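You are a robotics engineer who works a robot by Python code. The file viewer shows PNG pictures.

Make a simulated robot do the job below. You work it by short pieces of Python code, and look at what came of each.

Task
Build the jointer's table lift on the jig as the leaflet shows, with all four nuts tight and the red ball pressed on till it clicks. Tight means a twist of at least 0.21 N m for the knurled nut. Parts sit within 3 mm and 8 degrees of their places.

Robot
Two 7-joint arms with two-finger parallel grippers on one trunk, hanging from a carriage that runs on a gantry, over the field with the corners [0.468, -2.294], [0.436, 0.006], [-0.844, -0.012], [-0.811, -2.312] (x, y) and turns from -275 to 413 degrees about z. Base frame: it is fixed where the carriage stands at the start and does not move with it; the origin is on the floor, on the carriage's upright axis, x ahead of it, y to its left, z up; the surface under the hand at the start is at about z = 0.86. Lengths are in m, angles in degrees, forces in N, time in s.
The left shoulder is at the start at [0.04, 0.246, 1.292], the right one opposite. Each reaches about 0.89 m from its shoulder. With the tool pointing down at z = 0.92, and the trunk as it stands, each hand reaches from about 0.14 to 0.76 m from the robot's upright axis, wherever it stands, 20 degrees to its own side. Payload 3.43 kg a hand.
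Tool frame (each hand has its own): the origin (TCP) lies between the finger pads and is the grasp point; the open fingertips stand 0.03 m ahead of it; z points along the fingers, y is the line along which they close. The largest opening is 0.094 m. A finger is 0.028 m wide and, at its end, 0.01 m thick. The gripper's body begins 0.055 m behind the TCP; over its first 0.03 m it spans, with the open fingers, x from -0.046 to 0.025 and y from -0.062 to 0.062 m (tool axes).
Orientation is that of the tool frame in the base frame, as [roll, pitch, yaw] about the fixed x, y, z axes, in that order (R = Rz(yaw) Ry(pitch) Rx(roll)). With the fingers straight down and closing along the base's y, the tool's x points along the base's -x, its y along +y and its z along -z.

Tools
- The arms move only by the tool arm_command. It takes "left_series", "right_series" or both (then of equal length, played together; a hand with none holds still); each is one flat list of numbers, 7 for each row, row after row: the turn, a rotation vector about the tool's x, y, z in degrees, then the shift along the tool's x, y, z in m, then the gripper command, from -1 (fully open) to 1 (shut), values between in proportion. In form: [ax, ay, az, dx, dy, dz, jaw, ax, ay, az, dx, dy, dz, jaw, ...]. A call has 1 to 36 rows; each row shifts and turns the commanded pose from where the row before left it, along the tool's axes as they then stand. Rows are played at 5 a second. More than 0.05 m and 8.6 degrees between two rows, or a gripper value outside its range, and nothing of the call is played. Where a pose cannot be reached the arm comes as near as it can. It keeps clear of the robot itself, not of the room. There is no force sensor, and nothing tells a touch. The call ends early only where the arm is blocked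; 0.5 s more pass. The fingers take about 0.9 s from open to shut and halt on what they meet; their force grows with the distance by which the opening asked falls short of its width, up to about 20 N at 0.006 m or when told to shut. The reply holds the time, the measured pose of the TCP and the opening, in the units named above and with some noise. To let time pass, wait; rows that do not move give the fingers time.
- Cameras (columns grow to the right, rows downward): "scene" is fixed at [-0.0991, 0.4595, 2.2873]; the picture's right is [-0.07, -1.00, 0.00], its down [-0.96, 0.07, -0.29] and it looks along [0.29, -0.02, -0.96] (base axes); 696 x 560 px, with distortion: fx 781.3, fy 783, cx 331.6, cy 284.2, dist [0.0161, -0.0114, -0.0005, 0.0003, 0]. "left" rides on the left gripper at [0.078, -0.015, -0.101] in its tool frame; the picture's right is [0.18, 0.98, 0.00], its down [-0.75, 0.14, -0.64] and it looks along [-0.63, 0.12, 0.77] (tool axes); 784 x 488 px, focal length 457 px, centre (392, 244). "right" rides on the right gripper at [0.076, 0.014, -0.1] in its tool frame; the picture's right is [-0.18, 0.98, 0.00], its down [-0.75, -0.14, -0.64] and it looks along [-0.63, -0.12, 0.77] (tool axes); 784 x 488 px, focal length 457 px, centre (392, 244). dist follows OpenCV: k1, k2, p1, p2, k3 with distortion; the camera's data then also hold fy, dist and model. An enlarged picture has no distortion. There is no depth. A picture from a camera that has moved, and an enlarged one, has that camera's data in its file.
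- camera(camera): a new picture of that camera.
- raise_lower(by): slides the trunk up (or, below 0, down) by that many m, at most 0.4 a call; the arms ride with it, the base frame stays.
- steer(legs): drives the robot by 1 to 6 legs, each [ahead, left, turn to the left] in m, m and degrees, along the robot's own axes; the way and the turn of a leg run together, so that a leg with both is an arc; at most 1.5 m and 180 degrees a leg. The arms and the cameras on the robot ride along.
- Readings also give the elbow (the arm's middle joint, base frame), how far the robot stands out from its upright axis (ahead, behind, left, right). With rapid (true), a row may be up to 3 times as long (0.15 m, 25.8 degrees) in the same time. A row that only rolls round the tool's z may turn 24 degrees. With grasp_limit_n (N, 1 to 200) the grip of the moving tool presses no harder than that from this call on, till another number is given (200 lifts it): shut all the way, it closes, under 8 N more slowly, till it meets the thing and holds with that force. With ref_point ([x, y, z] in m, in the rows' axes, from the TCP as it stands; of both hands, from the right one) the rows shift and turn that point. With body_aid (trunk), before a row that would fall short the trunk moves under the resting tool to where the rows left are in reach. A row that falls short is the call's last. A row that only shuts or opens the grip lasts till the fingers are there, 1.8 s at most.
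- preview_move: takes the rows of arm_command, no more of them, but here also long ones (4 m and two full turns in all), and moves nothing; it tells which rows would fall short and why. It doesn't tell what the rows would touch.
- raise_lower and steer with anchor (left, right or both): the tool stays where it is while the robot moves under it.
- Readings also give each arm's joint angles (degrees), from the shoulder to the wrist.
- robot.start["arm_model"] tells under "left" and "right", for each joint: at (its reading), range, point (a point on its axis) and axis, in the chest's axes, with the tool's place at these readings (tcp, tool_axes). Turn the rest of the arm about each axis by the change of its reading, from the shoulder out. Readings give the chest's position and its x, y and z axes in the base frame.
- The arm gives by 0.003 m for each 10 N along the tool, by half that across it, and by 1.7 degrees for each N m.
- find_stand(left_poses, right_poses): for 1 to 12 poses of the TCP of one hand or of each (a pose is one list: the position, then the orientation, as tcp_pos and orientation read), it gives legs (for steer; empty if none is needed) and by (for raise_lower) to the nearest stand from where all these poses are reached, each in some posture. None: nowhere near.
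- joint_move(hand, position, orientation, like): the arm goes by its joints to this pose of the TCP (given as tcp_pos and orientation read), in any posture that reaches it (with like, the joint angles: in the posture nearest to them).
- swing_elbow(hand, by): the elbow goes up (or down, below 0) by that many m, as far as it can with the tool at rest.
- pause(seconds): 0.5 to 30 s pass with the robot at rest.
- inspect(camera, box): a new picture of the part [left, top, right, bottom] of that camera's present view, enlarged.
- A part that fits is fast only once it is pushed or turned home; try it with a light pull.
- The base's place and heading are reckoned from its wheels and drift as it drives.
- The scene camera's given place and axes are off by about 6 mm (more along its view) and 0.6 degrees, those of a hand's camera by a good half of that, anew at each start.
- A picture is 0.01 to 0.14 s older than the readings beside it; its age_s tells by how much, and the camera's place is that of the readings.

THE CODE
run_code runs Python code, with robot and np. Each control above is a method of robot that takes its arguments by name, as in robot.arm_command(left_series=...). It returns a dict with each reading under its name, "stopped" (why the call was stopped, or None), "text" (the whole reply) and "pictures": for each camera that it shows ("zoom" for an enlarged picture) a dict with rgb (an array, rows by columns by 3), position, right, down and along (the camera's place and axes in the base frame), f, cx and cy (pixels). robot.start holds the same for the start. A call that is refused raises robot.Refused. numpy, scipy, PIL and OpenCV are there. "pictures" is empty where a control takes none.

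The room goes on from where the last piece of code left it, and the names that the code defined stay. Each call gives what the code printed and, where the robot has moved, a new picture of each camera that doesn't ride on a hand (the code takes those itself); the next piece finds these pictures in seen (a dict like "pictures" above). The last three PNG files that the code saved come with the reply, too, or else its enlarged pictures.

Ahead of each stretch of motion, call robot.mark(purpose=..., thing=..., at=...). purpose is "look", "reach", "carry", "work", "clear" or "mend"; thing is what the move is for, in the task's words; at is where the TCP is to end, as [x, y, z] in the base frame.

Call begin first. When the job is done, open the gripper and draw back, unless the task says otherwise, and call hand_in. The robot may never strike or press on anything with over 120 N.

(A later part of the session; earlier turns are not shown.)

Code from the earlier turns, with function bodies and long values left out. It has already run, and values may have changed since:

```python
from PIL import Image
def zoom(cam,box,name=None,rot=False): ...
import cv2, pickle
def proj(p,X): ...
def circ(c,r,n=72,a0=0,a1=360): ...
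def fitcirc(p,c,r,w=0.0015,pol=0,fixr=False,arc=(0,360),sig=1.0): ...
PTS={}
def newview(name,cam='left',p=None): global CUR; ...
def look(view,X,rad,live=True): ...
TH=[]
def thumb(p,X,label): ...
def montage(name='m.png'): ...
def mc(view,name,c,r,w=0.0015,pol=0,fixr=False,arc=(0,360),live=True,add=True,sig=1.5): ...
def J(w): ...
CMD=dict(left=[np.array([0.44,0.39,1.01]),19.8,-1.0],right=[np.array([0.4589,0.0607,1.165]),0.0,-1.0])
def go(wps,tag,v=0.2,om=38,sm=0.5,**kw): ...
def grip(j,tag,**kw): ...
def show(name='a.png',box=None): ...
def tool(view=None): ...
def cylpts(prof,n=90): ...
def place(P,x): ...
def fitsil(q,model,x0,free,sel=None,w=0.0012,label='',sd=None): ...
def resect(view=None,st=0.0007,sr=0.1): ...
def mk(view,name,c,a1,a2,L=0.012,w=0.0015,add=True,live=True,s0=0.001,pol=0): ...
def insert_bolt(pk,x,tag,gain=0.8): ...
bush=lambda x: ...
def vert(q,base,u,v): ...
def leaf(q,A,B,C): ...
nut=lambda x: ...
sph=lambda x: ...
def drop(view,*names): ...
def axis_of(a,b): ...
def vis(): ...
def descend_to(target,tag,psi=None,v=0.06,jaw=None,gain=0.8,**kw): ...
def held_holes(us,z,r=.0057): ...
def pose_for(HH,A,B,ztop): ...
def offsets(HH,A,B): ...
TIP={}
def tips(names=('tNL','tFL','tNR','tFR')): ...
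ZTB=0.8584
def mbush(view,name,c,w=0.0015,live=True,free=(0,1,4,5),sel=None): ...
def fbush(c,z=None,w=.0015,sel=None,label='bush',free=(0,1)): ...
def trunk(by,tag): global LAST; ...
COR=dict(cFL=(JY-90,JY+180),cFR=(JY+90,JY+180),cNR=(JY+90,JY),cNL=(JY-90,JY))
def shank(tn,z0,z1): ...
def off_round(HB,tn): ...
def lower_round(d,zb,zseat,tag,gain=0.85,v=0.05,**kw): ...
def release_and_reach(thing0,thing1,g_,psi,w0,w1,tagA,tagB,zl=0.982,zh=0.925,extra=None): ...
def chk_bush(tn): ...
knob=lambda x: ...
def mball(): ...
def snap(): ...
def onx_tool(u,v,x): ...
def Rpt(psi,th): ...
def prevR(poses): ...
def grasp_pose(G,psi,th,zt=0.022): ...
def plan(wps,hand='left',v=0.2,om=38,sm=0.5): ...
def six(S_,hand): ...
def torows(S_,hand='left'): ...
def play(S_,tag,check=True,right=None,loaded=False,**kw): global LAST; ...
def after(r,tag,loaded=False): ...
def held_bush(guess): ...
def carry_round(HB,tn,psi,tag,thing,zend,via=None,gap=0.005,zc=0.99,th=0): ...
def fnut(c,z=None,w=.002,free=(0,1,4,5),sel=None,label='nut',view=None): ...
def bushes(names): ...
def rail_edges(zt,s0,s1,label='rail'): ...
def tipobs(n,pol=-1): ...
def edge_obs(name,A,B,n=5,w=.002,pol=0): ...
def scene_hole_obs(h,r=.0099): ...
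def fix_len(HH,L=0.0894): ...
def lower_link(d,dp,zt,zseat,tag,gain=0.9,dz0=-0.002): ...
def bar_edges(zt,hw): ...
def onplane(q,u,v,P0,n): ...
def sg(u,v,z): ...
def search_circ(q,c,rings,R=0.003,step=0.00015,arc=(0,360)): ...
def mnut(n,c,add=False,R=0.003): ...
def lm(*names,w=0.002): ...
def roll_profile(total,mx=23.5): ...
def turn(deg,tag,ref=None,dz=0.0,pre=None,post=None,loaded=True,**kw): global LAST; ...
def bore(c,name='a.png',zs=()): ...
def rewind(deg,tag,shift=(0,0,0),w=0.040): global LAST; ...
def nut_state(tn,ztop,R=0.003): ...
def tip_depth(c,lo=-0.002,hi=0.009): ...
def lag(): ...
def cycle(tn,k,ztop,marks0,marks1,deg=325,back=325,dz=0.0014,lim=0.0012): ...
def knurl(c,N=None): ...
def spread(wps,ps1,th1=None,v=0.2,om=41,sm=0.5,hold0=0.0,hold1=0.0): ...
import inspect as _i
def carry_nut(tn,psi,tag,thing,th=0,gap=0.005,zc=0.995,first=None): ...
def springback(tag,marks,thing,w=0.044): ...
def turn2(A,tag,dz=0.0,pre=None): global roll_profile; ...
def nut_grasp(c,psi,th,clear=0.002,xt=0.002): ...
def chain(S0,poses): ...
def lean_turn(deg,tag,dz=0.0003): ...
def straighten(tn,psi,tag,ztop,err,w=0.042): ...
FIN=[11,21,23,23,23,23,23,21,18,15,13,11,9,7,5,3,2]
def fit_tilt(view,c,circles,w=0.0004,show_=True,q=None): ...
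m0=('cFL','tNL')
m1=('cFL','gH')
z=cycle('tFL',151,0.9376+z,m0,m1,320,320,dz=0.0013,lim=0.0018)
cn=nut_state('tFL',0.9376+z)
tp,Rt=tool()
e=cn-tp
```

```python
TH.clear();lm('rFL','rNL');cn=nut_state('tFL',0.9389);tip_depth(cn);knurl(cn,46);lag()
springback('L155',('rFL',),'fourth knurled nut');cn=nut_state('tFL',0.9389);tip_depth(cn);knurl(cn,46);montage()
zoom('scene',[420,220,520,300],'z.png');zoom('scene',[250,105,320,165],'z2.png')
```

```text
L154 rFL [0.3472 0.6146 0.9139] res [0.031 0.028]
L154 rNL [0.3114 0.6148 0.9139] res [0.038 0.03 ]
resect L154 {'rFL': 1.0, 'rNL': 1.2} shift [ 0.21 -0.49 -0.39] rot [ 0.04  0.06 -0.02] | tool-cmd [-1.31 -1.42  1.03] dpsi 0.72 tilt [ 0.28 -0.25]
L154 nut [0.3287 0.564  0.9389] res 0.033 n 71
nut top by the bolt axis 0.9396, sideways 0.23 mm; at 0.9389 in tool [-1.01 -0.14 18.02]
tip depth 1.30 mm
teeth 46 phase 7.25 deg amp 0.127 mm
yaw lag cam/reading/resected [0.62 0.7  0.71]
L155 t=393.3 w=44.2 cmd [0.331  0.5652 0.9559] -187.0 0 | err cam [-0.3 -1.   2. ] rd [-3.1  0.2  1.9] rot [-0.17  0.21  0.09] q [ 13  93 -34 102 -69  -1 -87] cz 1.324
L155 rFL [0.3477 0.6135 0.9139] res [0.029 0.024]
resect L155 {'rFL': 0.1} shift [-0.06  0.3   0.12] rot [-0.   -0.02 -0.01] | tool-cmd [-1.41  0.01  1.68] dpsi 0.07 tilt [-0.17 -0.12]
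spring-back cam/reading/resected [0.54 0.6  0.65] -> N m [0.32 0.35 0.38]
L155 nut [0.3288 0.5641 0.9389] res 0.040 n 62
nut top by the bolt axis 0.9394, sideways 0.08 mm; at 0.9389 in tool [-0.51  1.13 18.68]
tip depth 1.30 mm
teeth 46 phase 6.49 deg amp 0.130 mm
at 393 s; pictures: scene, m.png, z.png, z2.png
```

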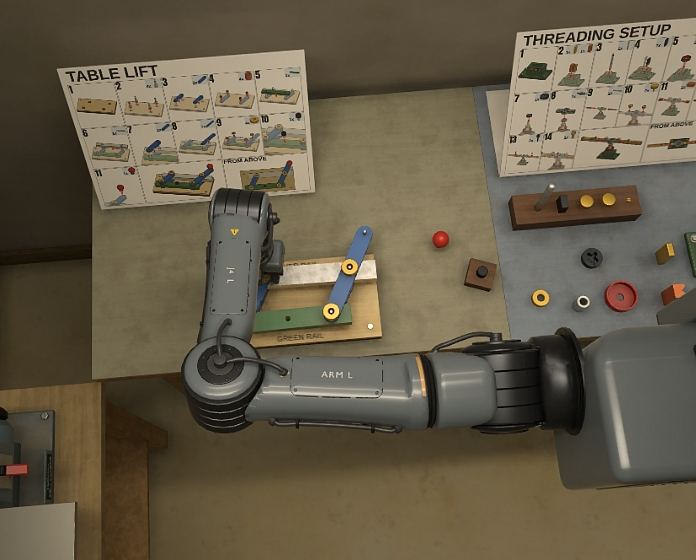

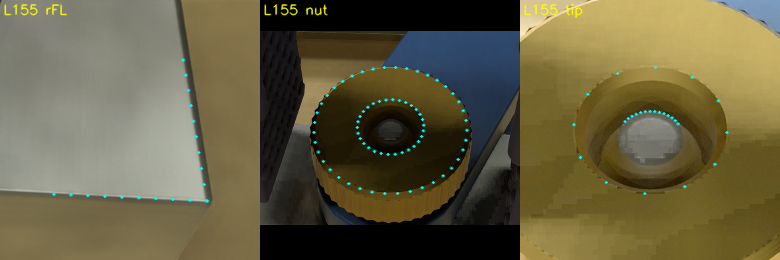

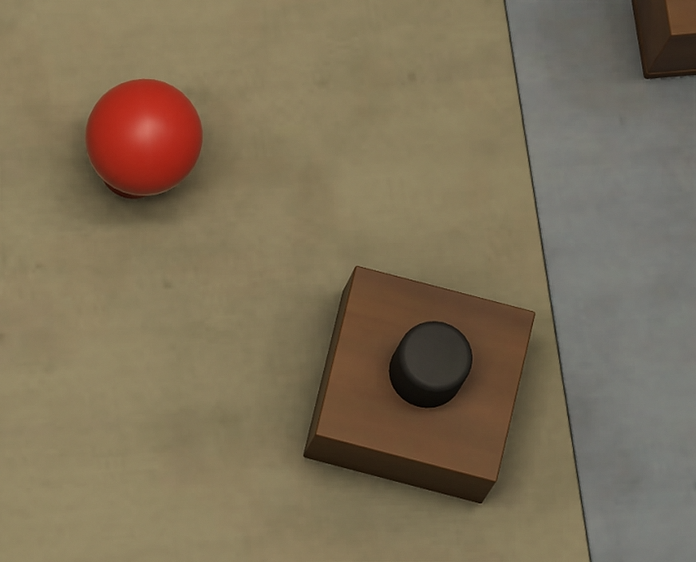

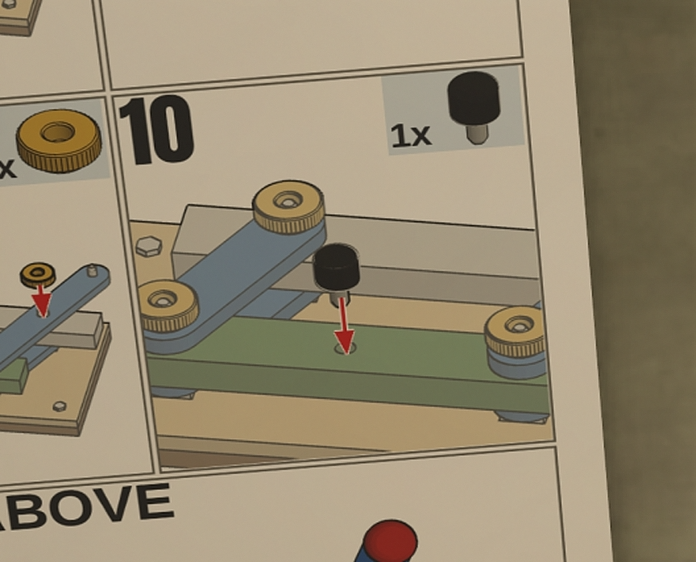

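```python
TH.clear();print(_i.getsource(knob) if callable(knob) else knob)
pinm=lambda x:place(cylpts([(x[4],0),(x[4],x[5]-.0015),(x[4]-.0005,x[5]-.0005),(x[4]-.0015,x[5])]),x)
q=look('S',np.array([.3193,.1557,.889]),.025);xp=fitsil(q,pinm,np.r_[.3193,.1557,.8806,0,.010,.016],[0,1,4],label='pin')
q=look('S',PTS['ball'],.03);xb=fitsil(q,sph,np.r_[PTS['ball'],0,.016],[0,1,4],label='ball',w=.002);print(PTS['ball'])
g=mc('S','gH',PTS['gH'].copy(),.0048,.0012,0,add=False);pg=mc('S','peg',PTS['peg'].copy(),.0019,.001,-1,add=False);tips(('tNR','tFR'))
montage()
PIN=xp[:3].copy();c=CMD['left'][0];pH=np.r_[PIN[:2],0.945]
W=spread([(c+[0,0,0.035],None,0.08),(np.r_[c[:2]+(pH-c)[:2]*0.15,1.0],None,0.18),(np.r_[c[:2]+(pH-c)[:2]*0.6,0.998],J(.036),0.2),(pH+[0,0.004,0.022],None,0.17),(pH,None,0.07)],-175,0,hold0=1,hold1=0.8)
S_=plan(W,'left',0.2,41,0.5);print(len(S_));print(np.round(S_,3))
print(robot.preview_move(left_series=chain(S_,[(np.r_[PIN[:2],.912],-175,0,J(.036)),(np.r_[PIN[:2],.97],-175,0,1),(np.r_[g[:2],.99],-175,0,1),(np.r_[g[:2],.945],-175,0,1)]).ravel().tolist())['text'])
```

```text
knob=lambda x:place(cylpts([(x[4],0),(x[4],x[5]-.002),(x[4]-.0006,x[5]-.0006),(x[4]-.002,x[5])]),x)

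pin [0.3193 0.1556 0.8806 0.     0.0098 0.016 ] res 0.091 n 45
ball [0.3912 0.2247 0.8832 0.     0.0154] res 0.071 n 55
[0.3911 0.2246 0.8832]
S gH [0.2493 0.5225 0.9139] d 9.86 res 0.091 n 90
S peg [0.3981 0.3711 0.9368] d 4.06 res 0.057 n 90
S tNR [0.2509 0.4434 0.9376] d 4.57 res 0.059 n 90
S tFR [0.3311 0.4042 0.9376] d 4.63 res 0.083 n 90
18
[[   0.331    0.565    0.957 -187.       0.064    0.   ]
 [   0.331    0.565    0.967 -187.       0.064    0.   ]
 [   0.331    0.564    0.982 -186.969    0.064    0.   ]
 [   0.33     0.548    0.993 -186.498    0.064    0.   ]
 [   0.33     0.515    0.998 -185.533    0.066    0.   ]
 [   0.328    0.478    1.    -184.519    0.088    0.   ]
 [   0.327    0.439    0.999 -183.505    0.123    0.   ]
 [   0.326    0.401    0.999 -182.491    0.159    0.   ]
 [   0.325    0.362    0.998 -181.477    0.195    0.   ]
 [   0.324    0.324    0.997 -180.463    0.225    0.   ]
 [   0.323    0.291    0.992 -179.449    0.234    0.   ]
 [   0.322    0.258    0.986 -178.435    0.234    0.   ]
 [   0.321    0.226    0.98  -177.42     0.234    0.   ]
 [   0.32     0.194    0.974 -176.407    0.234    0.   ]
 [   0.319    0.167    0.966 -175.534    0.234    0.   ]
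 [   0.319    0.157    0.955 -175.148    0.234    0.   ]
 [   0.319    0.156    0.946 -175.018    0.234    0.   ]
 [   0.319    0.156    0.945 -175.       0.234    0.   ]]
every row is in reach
at 393 s; pictures: scene, m.png
```

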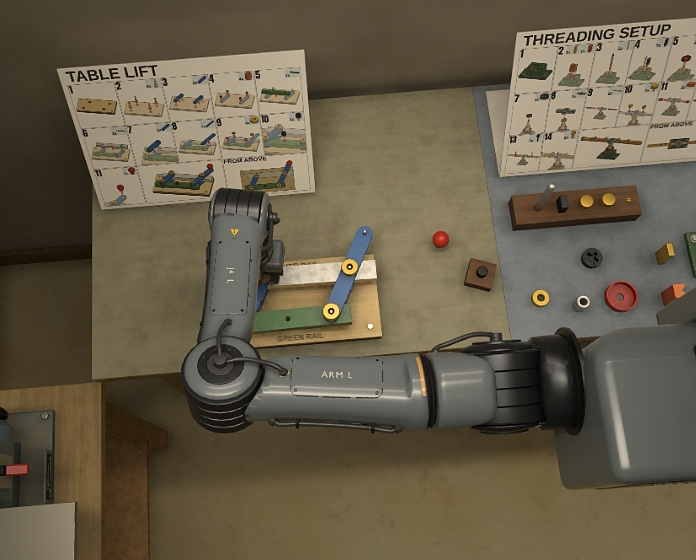

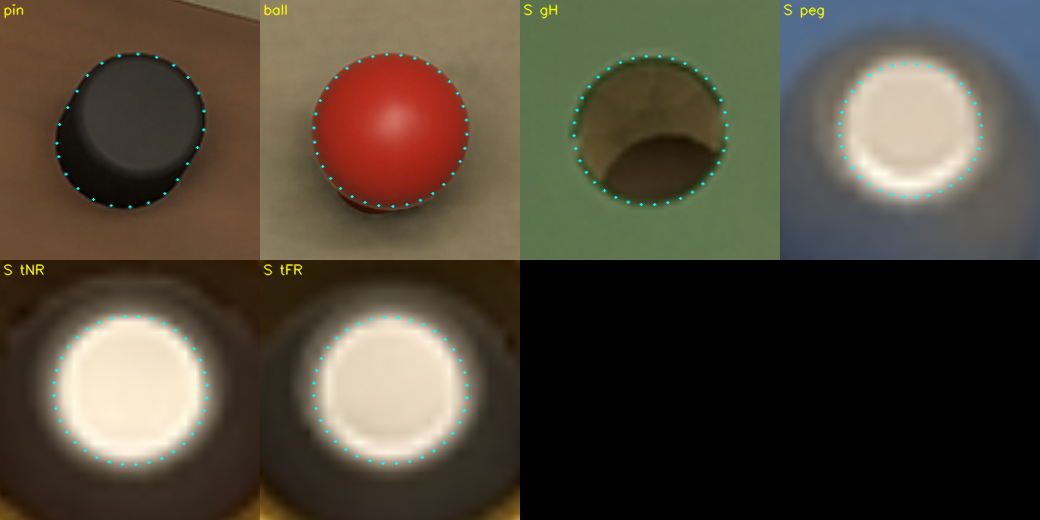

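```python
PTS['gH']=g.copy();PTS['peg']=pg.copy()
for k in TIP:PTS[k]=TIP[k].copy()
robot.mark(purpose='reach',thing='black pin',at=[float(PIN[0]),float(PIN[1]),0.9126])
go(W,'L156',om=41);show('a.png');vis()
TH.clear();q=look(CUR,PIN+[0,0,.008],.02);x=fitsil(q,pinm,np.r_[PIN,0,.010,.016],[0,1,4],label='pin',w=.003);montage();print(tool()[0])
```

```text
L156 t=398.3 w=35.5 cmd [0.3193 0.1556 0.945 ] -175.0 0 | err cam [-1.3 -0.8  0.9] rd [-1.7 -0.5  0.6] rot [ 0.24 -0.12 -0.06] q [  92   35 -116  129  -69  -14    6] cz 1.3222
{'uB': [554, 464]}
pin [0.3195 0.157  0.8806 0.     0.0099 0.016 ] res 0.036 n 170
[0.3181 0.1551 0.9456]
at 398 s; pictures: scene, a.png, m.png
```

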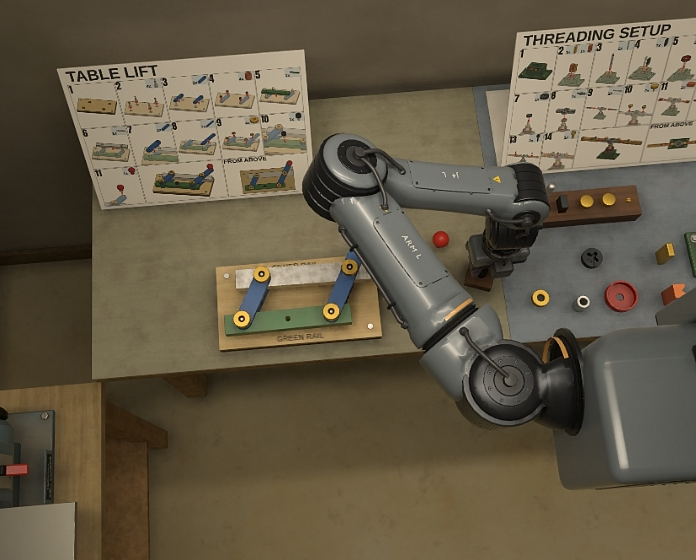

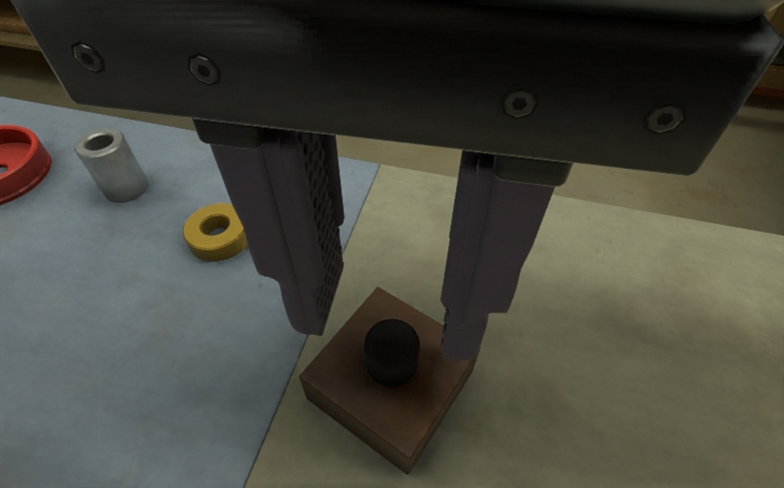

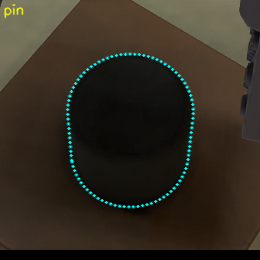

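```python
descend_to([x[0],x[1]-0.0002,0.9123],'L157',gain=.8)
TH.clear();q=look(CUR,PIN+[0,0,.008],.02);x=fitsil(q,pinm,np.r_[x[:3],0,.010,.016],[0,1,4],label='pin',w=.003);montage();tp,Rt=tool();print(tp,np.round(Rt.T@(x[:3]-tp)*1e3,2));show('a.png')
```

```text
L157 t=399.7 w=35.5 cmd [0.3204 0.1573 0.9123] -175.0 0 | err cam [ 0.8 -2.5  1.8] rd [-0.1 -1.2  1.1] rot [ 0.23 -0.16 -0.06] q [  88   34 -119  125  -66  -18    2] cz 1.3243
pin [0.3191 0.1559 0.8806 0.     0.0098 0.016 ] res 0.040 n 169
[0.3207 0.1558 0.9134] [-1.71 -0.17 32.84]
at 400 s; pictures: scene, m.png, a.png
```

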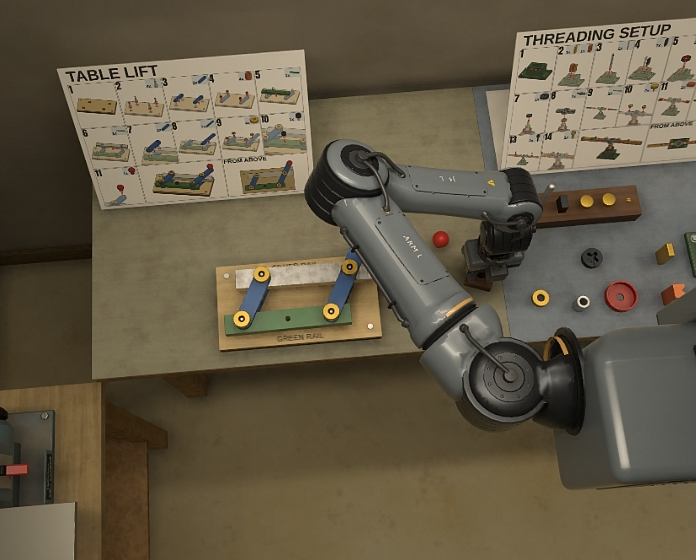

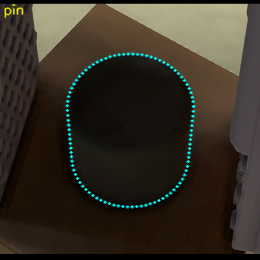

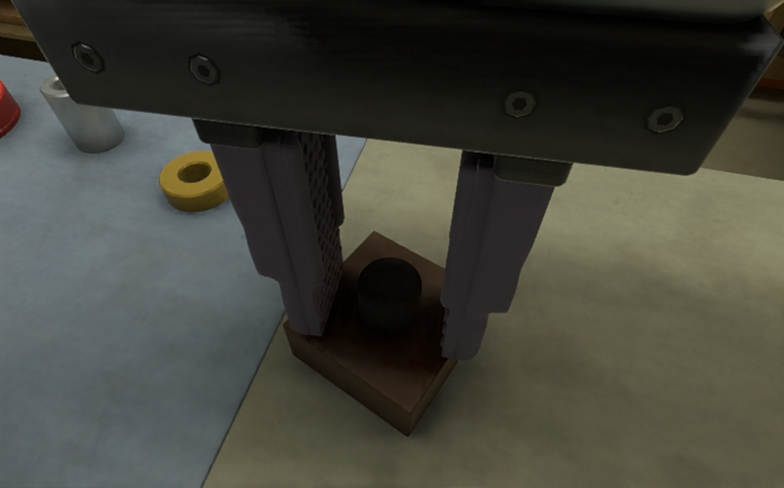

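```python
grip(1,'L158')
TH.clear();q=look(CUR,PIN+[0,0,.008],.02);tp,Rt=tool()
side=lambda Y,x:abs((Y-x[:3])@Rt[:,1])<0.0075
x=fitsil(q,pinm,np.r_[x[:3],0,.0098,.016],[0,1],label='pin',w=.0015,sel=side);HH=Rt.T@(x[:3]-tp);print('head bottom in tool',np.round(HH*1e3,2))
R=Rpt(-175,0);robot.mark(purpose='carry',thing='black pin',at=[float(v) for v in PTS['gH']-R@HH])
c=CMD['left'][0];go([(c+[0,0,0.016],None,None,0.04),(c+[0,0,0.04],None,None,0.08)],'L159',sm=0.4);show('a.png');show('b.png',[310,230,470,390]);montage()
```

```text
L158 t=400.5 w=18.3 cmd [0.3204 0.1573 0.9123] -175.0 0 | err cam [ 0.6 -2.6  1.6] rd [-0.3 -1.3  1. ] rot [ 0.22 -0.1  -0.06] q [  88   34 -119  125  -66  -18    2] cz 1.3243
pin [0.3191 0.156  0.8806 0.     0.0098 0.016 ] res 0.046 n 55
head bottom in tool [-1.52 -0.32 32.73]
L159 t=402.2 w=18.3 cmd [0.3204 0.1573 0.9523] -175.0 0 | err cam [ 0.8 -1.5  1.3] rd [-0.8  0.5  1.2] rot [ 0.23 -0.07 -0.07] q [  93   36 -116  129  -70  -13    6] cz 1.3243
at 402 s; pictures: scene, a.png, b.png, m.png
```

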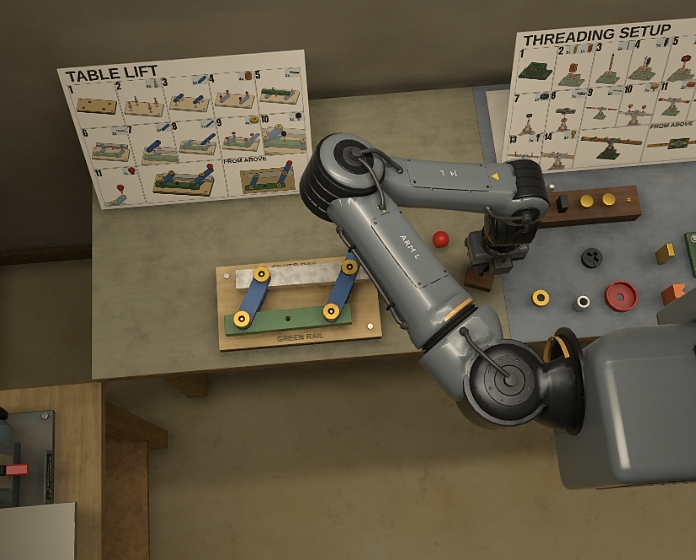

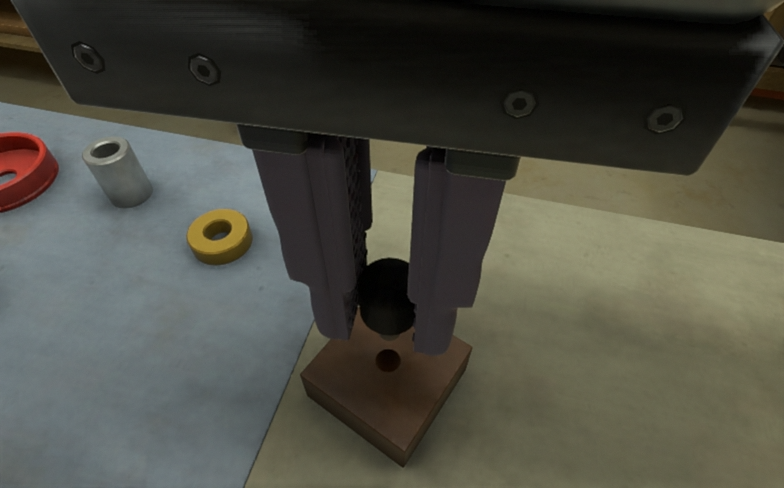

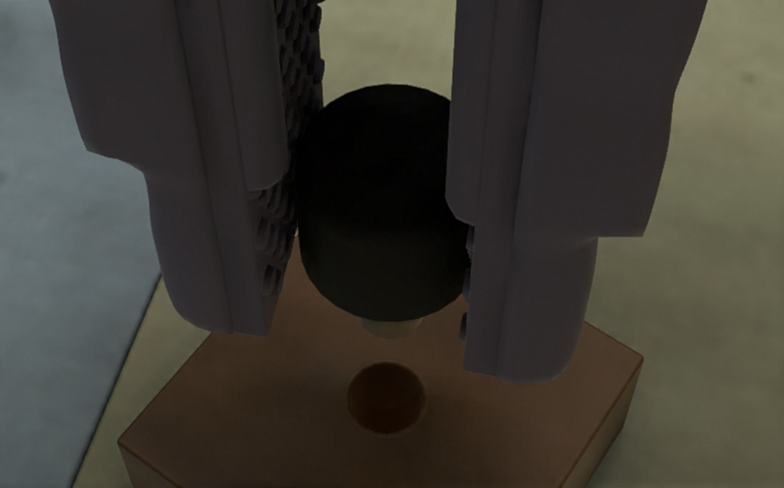

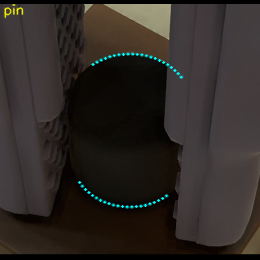

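```python
TH.clear();tp,Rt=tool();hb=tp+Rt@HH;q=look(CUR,hb,.02)
x=fitsil(q,pinm,np.r_[hb,0,.0098,.016],[0,1],label='pin',w=.0015,sel=lambda Y,x:(abs((Y-x[:3])@Rt[:,1])<0.0075)&((abs((Y-x[:3])@Rt[:,1])>0.005)|(Y[:,2]>x[2]+.008)));print(np.round(Rt.T@(x[:3]-tp)*1e3,2))
q=look(CUR,hb-[0,0,.01],.008);im=(np.clip((q['rgb']/255.)**0.6*1.5,0,1)*255).astype(np.uint8).copy()
for L,r,col in((.010,.0044,(255,0,0)),(.012,.0035,(0,255,0)),(.014,.002,(0,255,255)),(.016,.002,(255,255,0))):
    for u,v in proj(q,circ(x[:3]-[0,0,L],r,40)[0]):cv2.circle(im,(int(u),int(v)),1,col,-1)
Image.fromarray(im).rotate(180).save('b.png');print(mc(CUR,'blockhole',np.r_[PIN],.0048,.002,add=False));montage()
```

```text
pin [0.319  0.1571 0.9206 0.     0.0098 0.016 ] res 0.029 n 50
[-1.44 -0.31 32.73]
L159 blockhole [0.318  0.1563 0.8806] d 10.14 res 0.052 n 90
[0.318  0.1563 0.8806]
at 402 s; pictures: b.png, m.png
```

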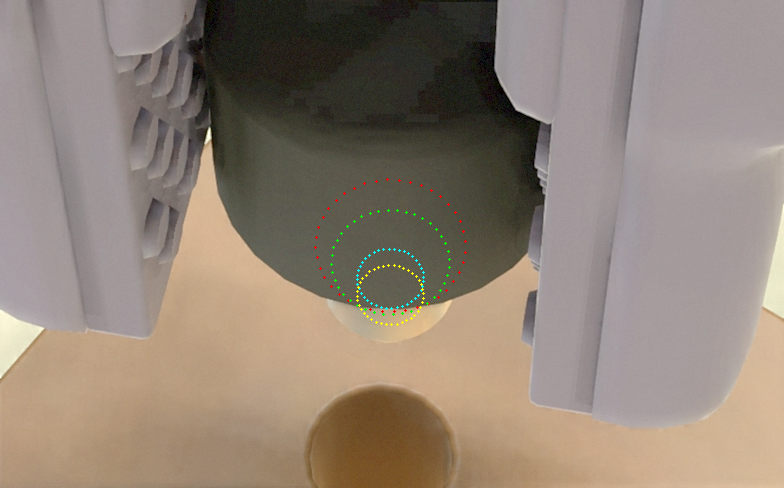

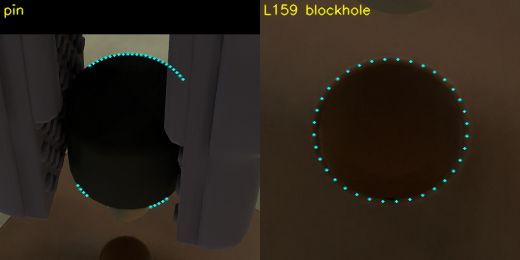

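```python
HH=Rt.T@(x[:3]-tp);HT=HH+[0,0,.018];R=Rpt(-175,0);c=CMD['left'][0]
pH=PTS['gH']+[0,0,0.008]-R@HT+[0.0012,0.0012,0]
W=[(np.r_[c[:2]+(pH-c)[:2]*0.3,1.005],None,None,0.18),(np.r_[c[:2]+(pH-c)[:2]*0.97,1.008],None,None,0.2),(pH+[0,0,0.015],None,None,0.1),(pH,None,None,0.06)]
S_=plan(W);print(np.round(S_[:,:3],3))
go(W,'L160');show('a.png');vis()
```

```text
[[0.32  0.16  0.954]
 [0.316 0.18  0.963]
 [0.31  0.211 0.978]
 [0.305 0.242 0.993]
 [0.298 0.275 1.003]
 [0.291 0.312 1.006]
 [0.284 0.351 1.006]
 [0.277 0.389 1.006]
 [0.27  0.427 1.007]
 [0.263 0.465 1.007]
 [0.256 0.501 1.006]
 [0.253 0.519 0.995]
 [0.252 0.523 0.981]
 [0.252 0.523 0.974]
 [0.252 0.523 0.973]]
L160 t=405.5 w=18.3 cmd [0.252  0.5235 0.9726] -175.0 0 | err cam [ 0.4 -2.   0.7] rd [-1.6 -1.6  0.9] rot [-0.02 -0.08 -0.01] q [ 80 104 -99 121 -72  -7 -70] cz 1.325
{'l3R': [769, 435], 'pNL': [585, 432], 'pNR': [223, 341], 'tNL': [647, 370], 'cNR': [108, 239], 'cNL': [701, 371], 'tNR': [179, 265], 'qNR': [144, 251], 'qFR': [89, 320], 'qFL': [732, 480], 'qNL': [709, 373], 'gH': [391, 346], 'nNL': [649, 368]}
at 406 s; pictures: scene, a.png
```

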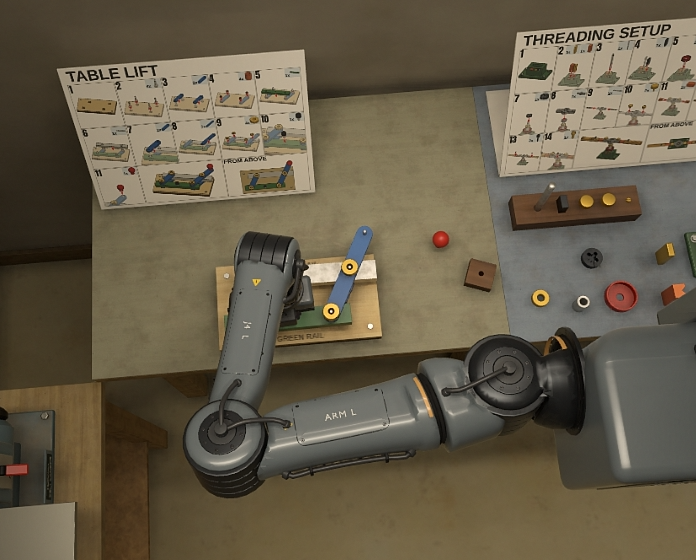

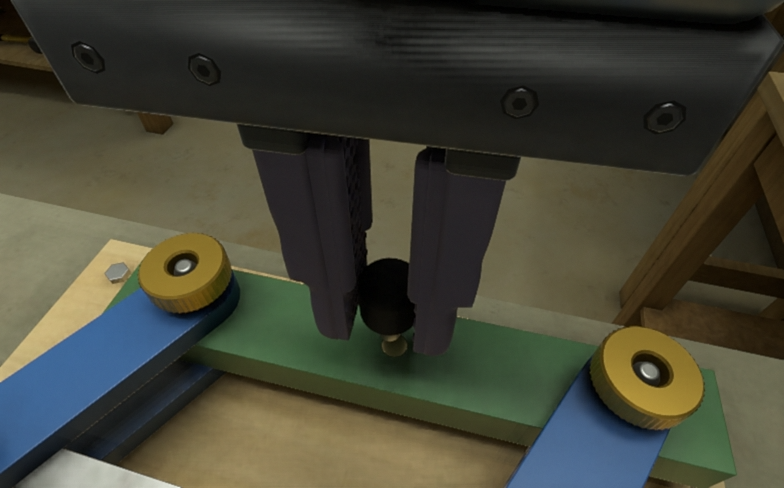

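```python
TH.clear();lm('tNL','tNR');
try: mk(CUR,'cNR',PTS['cNR'],*COR['cNR'],w=.002,L=.008);resect()
except Exception as e_:print(e_)
h=mc(CUR,'gHole',PTS['gH'].copy(),.0048,.0012,0,True,(-110,120),add=False);tp,Rt=tool();b=tp+Rt@HT;print('by marks',np.round((PTS['gH']-b)*1e3,2),'by rim',np.round((h-b)*1e3,2));montage();show('b.png',[330,270,450,390])
```

```text
L160 tNL [-0.09  1.    0.  ] 57
L160 tNR [-0.51  0.91  0.  ] 49
resect L160 {'tNL': 0.1, 'tNR': 0.1} shift [ 0.19 -0.83 -0.05] rot [ 0.01  0.08 -0.11] | tool-cmd [-0.19 -2.42  0.57] dpsi 0.13 tilt [ 0.07 -0.  ]
L160 cNR [0.2125 0.3534 0.88  ] res [0.006 0.009]
resect L160 {'tNL': 0.2, 'tNR': 0.7, 'cNR': 2.3} shift [ 0.38 -0.41 -0.25] rot [-0.12  0.18 -0.1 ] | tool-cmd [-0.15 -2.27  0.55] dpsi 0.18 tilt [-0.03 -0.11]
L160 gHole [0.2489 0.5227 0.9139] d 9.60 res 0.052 n 87
by marks [-1.03  1.17 -8.55] by rim [-1.41  1.44 -8.55]
at 406 s; pictures: m.png, b.png
```

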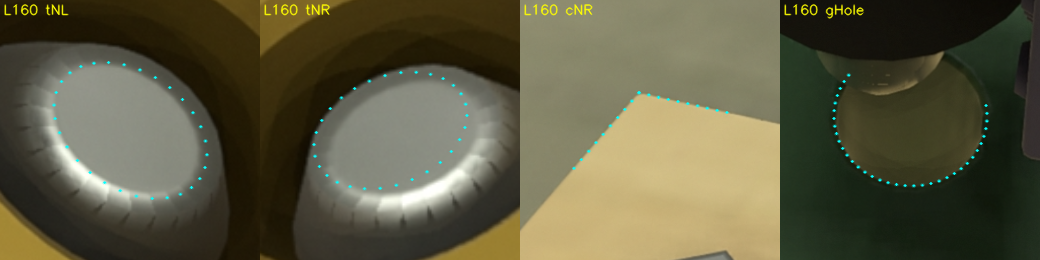

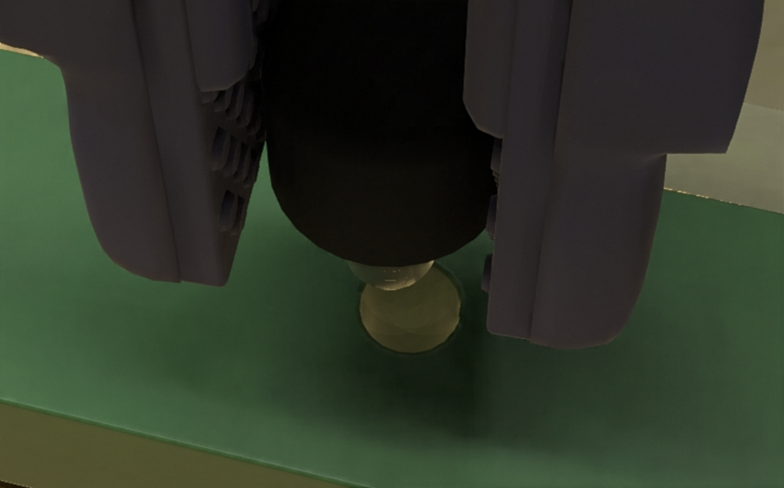

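```python
d=np.array([-.0011,.0012,0])*0.85;c=CMD['left'][0]
go([(c+d+[0,0,-0.006],None,None,0.025),(c+d+[0,0,-0.0278],None,None,0.03)],'L161',sm=0.4,loaded=True)
TH.clear();lm('tNL','tNR');tp,Rt=tool();hb=tp+Rt@HH;print('head bottom',hb,(hb-PTS['gH'])*1e3)
q=look(CUR,hb,.02);x=fitsil(q,pinm,np.r_[hb,0,.0098,.016],[0,1],label='pin',w=.0015,sel=lambda Y,x:(abs((Y-x[:3])@Rt[:,1])<0.0075));print(np.round(Rt.T@(x[:3]-tp)*1e3,2),np.round(HH*1e3,2))
show('a.png');show('b.png',[310,230,470,390]);montage()
```

```text
L161 t=407.1 w=18.3 cmd [0.251  0.5245 0.9448] -175.0 0 | err cam [ 1.6 -2.5  2.3] rd [-1.2 -0.6  3.1] rot [-0.06 -0.07  0.02] q [  77  102 -102  118  -67   -9  -71] cz 1.3251
L161 tNL [-0.67  0.05  0.  ] 42
L161 tNR [-0.74 -0.72  0.  ] 48
resect L161 {'tNL': 0.0, 'tNR': 0.0} shift [ 0.29  0.17 -0.46] rot [ 0.03 -0.01 -0.02] | tool-cmd [ 0.51 -1.34  2.17] dpsi 0.03 tilt [ 0.1  -0.03]
head bottom [0.2501 0.5233 0.9143] [0.8288 0.864  0.3707]
pin [0.2502 0.5233 0.9143 0.     0.0098 0.016 ] res 0.016 n 34
[-1.34 -0.29 32.73] [-1.44 -0.31 32.73]
at 407 s; pictures: scene, a.png, b.png, m.png
```

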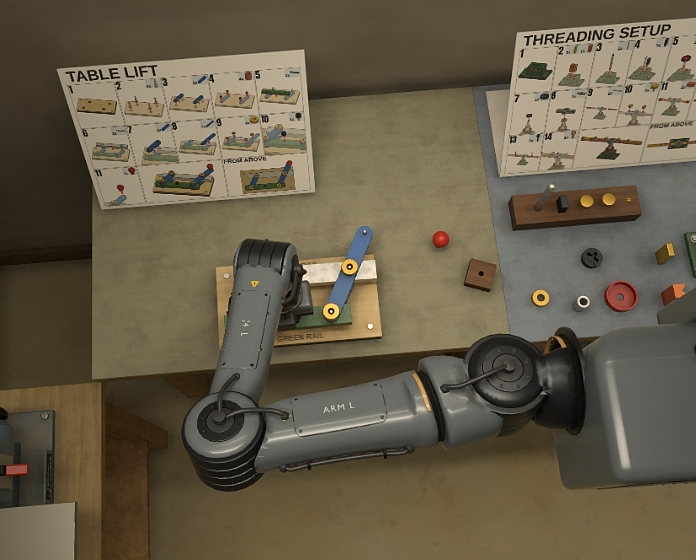

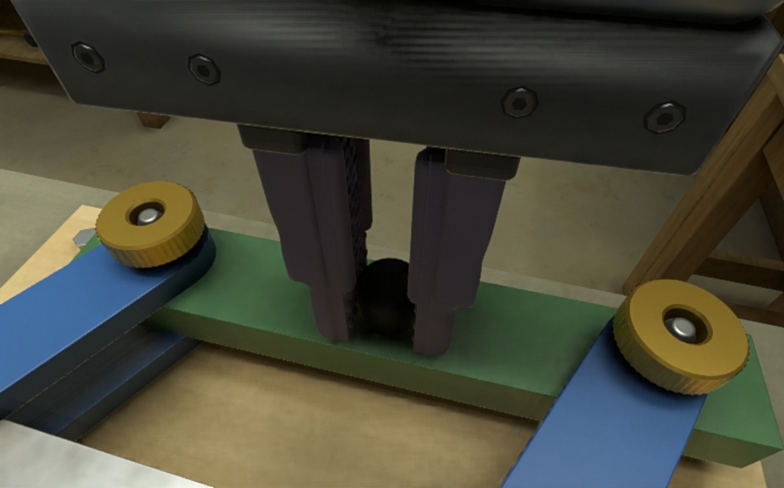

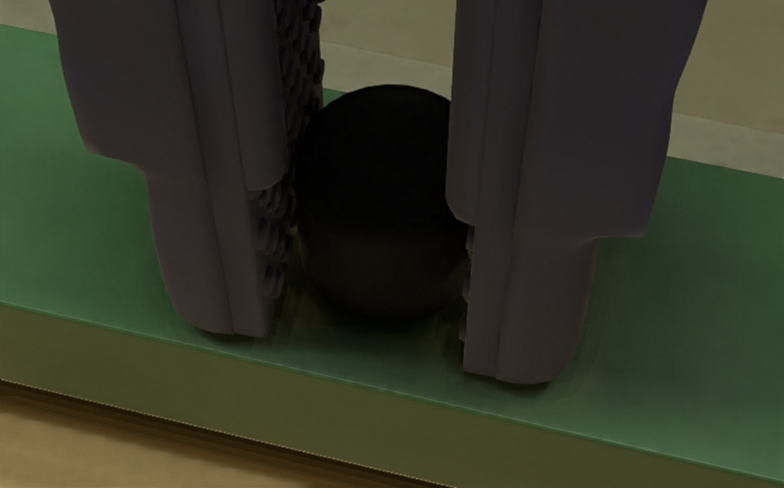

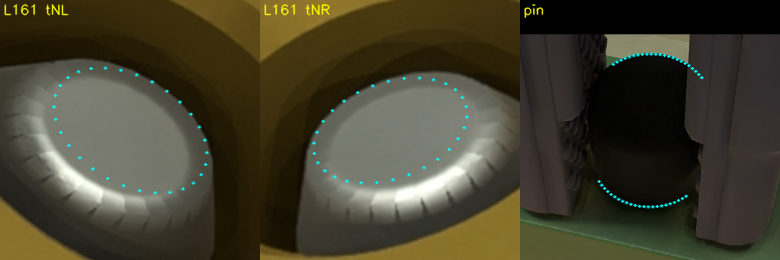

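```python
c=CMD['left'][0];robot.mark(purpose='clear',thing='black pin',at=[float(c[0]),float(c[1]),float(c[2]+0.035)])
BALL=xb[:3].copy();pH=np.r_[BALL[:2]+[0.0008,0.0008],0.938]
grip(J(.046),'L162',loaded=True)
TH.clear();lm('tNL','tNR');tp,Rt=tool();q=look(CUR,hb,.02);x=fitsil(q,pinm,np.r_[hb[:2],.9139,0,.0098,.016],[0,1],label='pin',w=.0015);print((x[:3]-PTS['gH'])*1e3);show('b.png',[310,230,470,390])
assert np.linalg.norm(x[:2]-PTS['gH'][:2])<0.002
robot.mark(purpose='reach',thing='red ball',at=[float(BALL[0]),float(BALL[1]),0.9002])
W=spread([(c+[0,0,0.035],None,0.08),(np.r_[c[:2]+(pH-c)[:2]*0.15,0.995],None,0.17),(np.r_[c[:2]+(pH-c)[:2]*0.68,0.992],None,0.2),(pH+[-0.002,0.004,0.02],None,0.17),(pH,None,0.07)],-135,0,hold0=1,hold1=0.8)
S_=plan(W,'left',0.2,41,0.5);print(np.round(S_,3))
go(W,'L163',om=41);show('a.png');vis();montage()
```

```text
L162 t=407.9 w=45.2 cmd [0.251  0.5245 0.9448] -175.0 0 | err cam [ 1.2 -1.1  0.4] rd [-1.3  0.1  1.7] rot [0.   0.03 0.07] q [  77  102 -102  118  -67   -9  -71] cz 1.3249
L162 tNL [-0.94  0.29  0.  ] 44
L162 tNR [-0.93 -0.56  0.  ] 48
resect L162 {'tNL': 0.0, 'tNR': 0.0} shift [ 0.46  0.01 -0.51] rot [0.03 0.   0.  ] | tool-cmd [ 0.48 -0.47  0.51] dpsi 0.07 tilt [0.01 0.  ]
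pin [0.2499 0.5232 0.9139 0.     0.0098 0.016 ] res 0.026 n 115
[0.5752 0.7103 0.    ]
[[   0.251    0.524    0.946 -175.       0.021    0.   ]
 [   0.251    0.524    0.957 -175.       0.021    0.   ]
 [   0.252    0.523    0.973 -174.767    0.021    0.   ]
 [   0.26     0.506    0.986 -172.28     0.021    0.   ]
 [   0.274    0.475    0.993 -168.024    0.021    0.   ]
 [   0.291    0.439    0.994 -163.685    0.021    0.   ]
 [   0.309    0.403    0.994 -159.346    0.021    0.   ]
 [   0.326    0.366    0.993 -155.007    0.021    0.   ]
 [   0.343    0.33     0.991 -150.668    0.021    0.   ]
 [   0.358    0.298    0.983 -146.328    0.021    0.   ]
 [   0.372    0.269    0.972 -141.989    0.021    0.   ]
 [   0.385    0.241    0.961 -137.895    0.021    0.   ]
 [   0.391    0.228    0.949 -135.715    0.021    0.   ]
 [   0.392    0.226    0.939 -135.084    0.021    0.   ]
 [   0.392    0.226    0.938 -135.       0.021    0.   ]]
L163 t=411.1 w=45.4 cmd [0.392  0.2255 0.938 ] -135.0 0 | err cam [ 0.3 -0.4  3.1] rd [-0.7  0.1  2.1] rot [ 0.13 -0.03  0.38] q [  88   47 -109  117  -72  -11   24] cz 1.322
{'uB': [488, 291]}
at 411 s; pictures: scene, b.png, a.png, m.png
```

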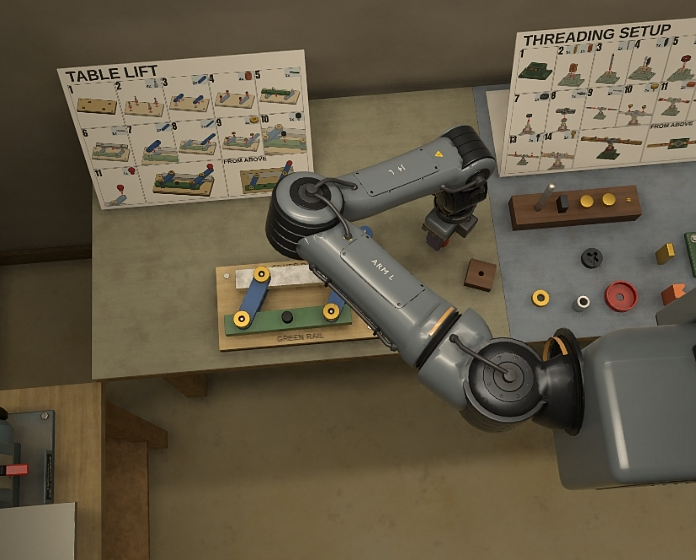

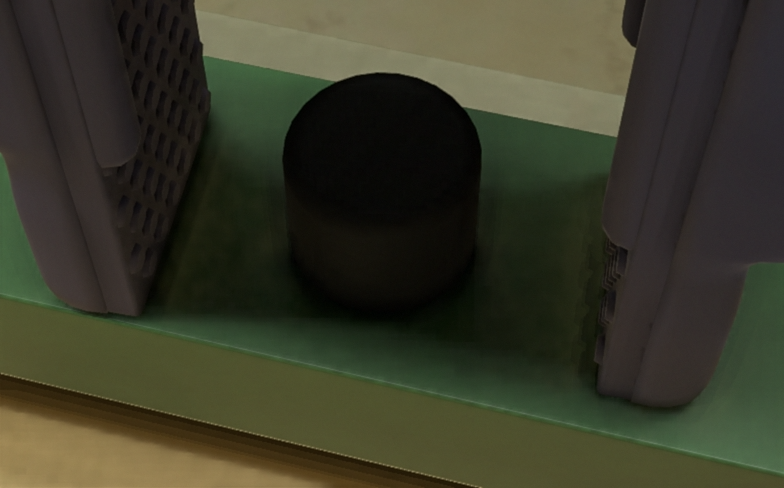

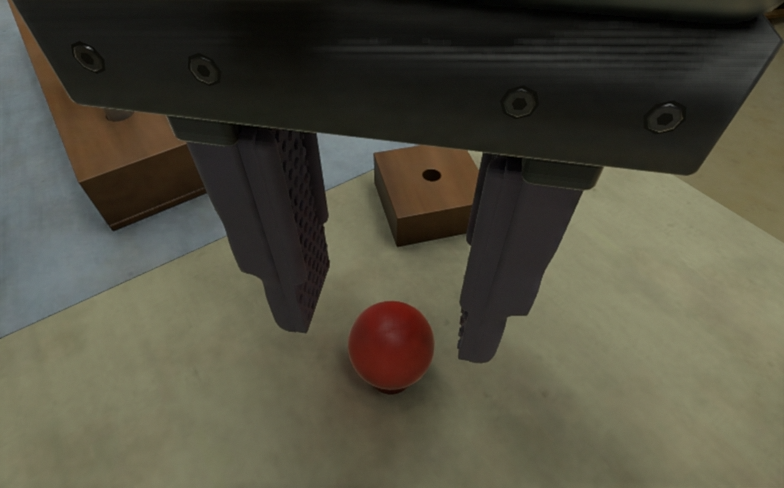

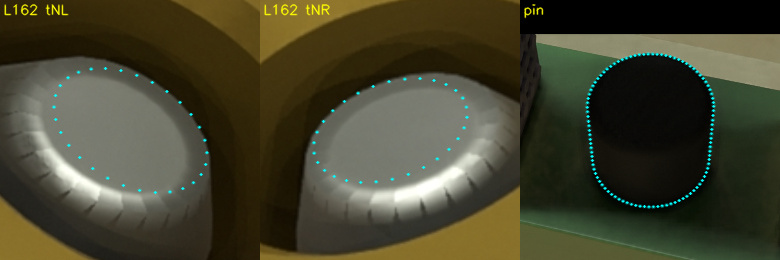

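```python
TH.clear()
q=look(CUR,BALL-[0,0,.004],.026);tp,Rt=tool()
upper=lambda Y,x:~((abs((Y-x[:3])@Rt[:,1])<0.009)&((Y-x[:3])@Rt[:,0]>0))
xb=fitsil(q,sph,np.r_[BALL,0,.016],[0,1,4],label='ball',w=.003,sel=upper)
print(mc(CUR,'neck',np.r_[xb[:2],ZTB],.009,.0015,0,False,(10,80),add=False))
print(tp,np.round(Rt.T@(xb[:3]-tp)*1e3,2));montage();show('b.png',[320,290,460,410])
```

```text
ball [0.3903 0.2251 0.8832 0.     0.0159] res 0.079 n 154
L163 neck [0.3906 0.2255 0.8584] d 17.28 res 0.016 n 85
[0.3906 0.2255 0.8584]
[0.3918 0.2254 0.9401] [-1.33 -0.87 56.84]
at 411 s; pictures: m.png, b.png
```

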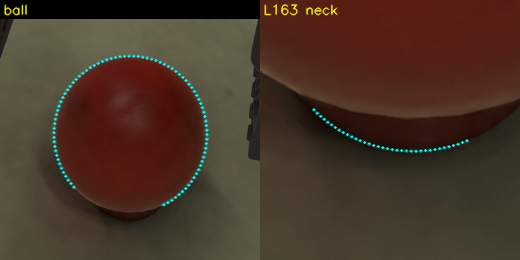

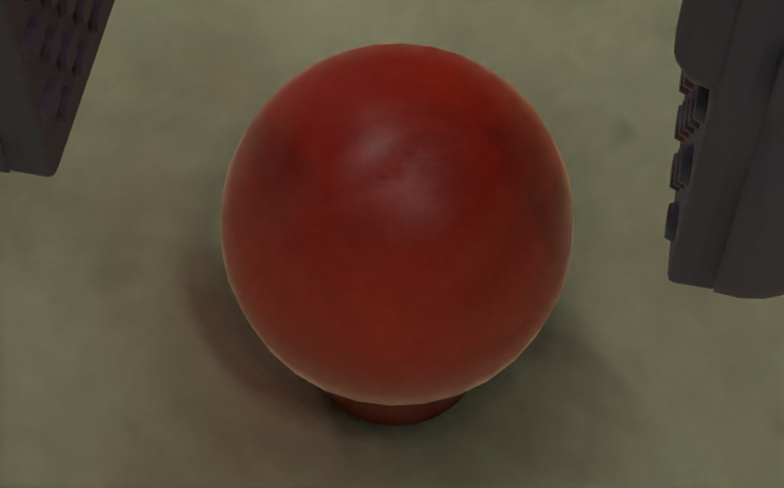

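```python
descend_to([xb[0]+0.0003,xb[1],0.8985],'L164',gain=.75)
TH.clear();q=look(CUR,BALL-[0,0,.004],.026);tp,Rt=tool()
xb=fitsil(q,sph,np.r_[xb[:3],0,.016],[0,1,4],label='ball',w=.003,sel=upper);print(tp,np.round(Rt.T@(xb[:3]-tp)*1e3,2))
print(mc(CUR,'neck',np.r_[xb[:2],ZTB],.009,.0015,0,False,(10,80),add=False));montage();show('a.png')
```

```text
L164 t=412.5 w=45.4 cmd [0.3907 0.2252 0.8985] -135.0 0 | err cam [ 2.  -1.6  1.2] rd [-1.4 -0.9  0.7] rot [0.04 0.05 0.36] q [  82   46 -111  112  -67  -15   20] cz 1.3258
ball [0.3903 0.224  0.8832 0.     0.0158] res 0.077 n 151
[0.391  0.2242 0.8993] [-0.66 -0.32 16.01]
L164 neck [0.3904 0.2243 0.8584] d 17.76 res 0.012 n 90
[0.3904 0.2243 0.8584]
at 412 s; pictures: scene, m.png, a.png
```

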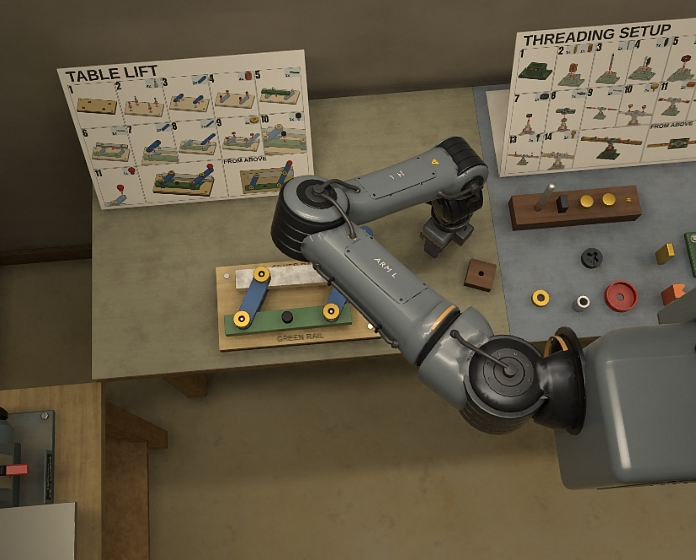

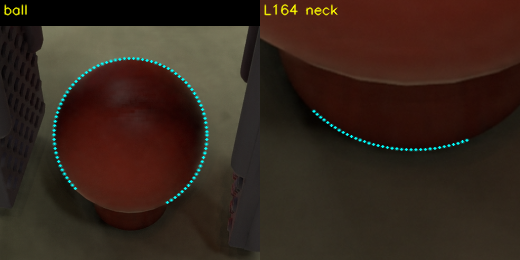

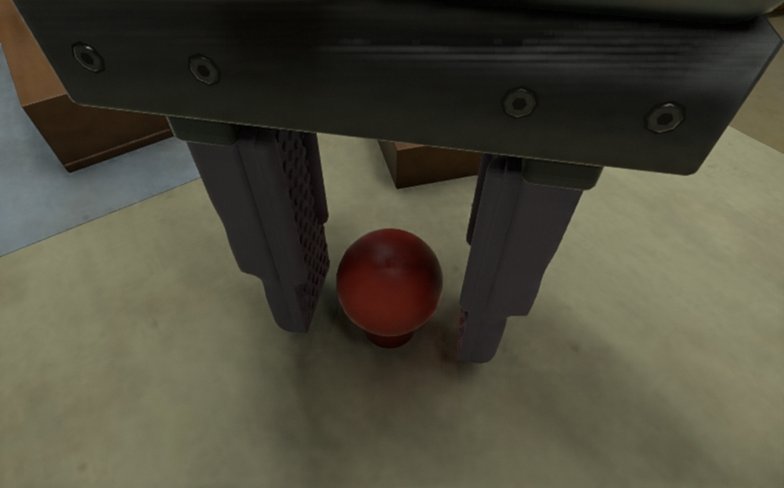

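```python
def neckfit(c,r=.0089):
    tp,Rt=tool();az=np.degrees(np.arctan2(Rt[1,0],Rt[0,0]))-8
    q=look(CUR,c,.014);c2,r_,res,k=fitcirc(q,c,r,.0012,0,True,(az-55,az+55),1.5);thumb(q,circ(c2,r,20,az-55,az+55)[0],CUR+' neck');return c2
def ballfit(c):
    tp,Rt=tool();q=look(CUR,c,.022)
    sel=lambda Y,x:(abs((Y-x[:3])@Rt[:,1])<0.011)
    return fitsil(q,sph,np.r_[c,0,.0159],[0,1],label=CUR+' ball',w=.0015,sel=sel)[:3]
TH.clear();b0=ballfit(xb[:3]);n0=neckfit(np.r_[xb[:2],ZTB]);print('before',(n0-b0)*1e3)
grip(1,'L165');tp,Rt=tool();b1=ballfit(b0);n1=neckfit(n0);HC=Rt.T@(b1-tp);HK=Rt.T@(n1-tp);print('after',(n1-b1)*1e3,'HC',np.round(HC*1e3,2),'HK',np.round(HK*1e3,2));montage();show('b.png',[310,210,470,370])
```

```text
L164 ball [0.3903 0.2241 0.8832 0.     0.0159] res 0.062 n 110
before [  0.0758   0.197  -24.8494]
L165 t=413.7 w=29.9 cmd [0.3907 0.2252 0.8985] -135.0 0 | err cam [ 1.5 -0.5  0.1] rd [-0.8 -0.2  3.1] rot [ 0.11 -0.04  0.37] q [  82   46 -111  112  -67  -15   20] cz 1.3258
L165 ball [0.3901 0.2241 0.8832 0.     0.0159] res 0.085 n 109
after [  0.1946   0.0943 -24.8494] HC [-1.26 -0.05 16.55] HK [-1.09  0.04 41.4 ]
at 414 s; pictures: scene, m.png, b.png
```

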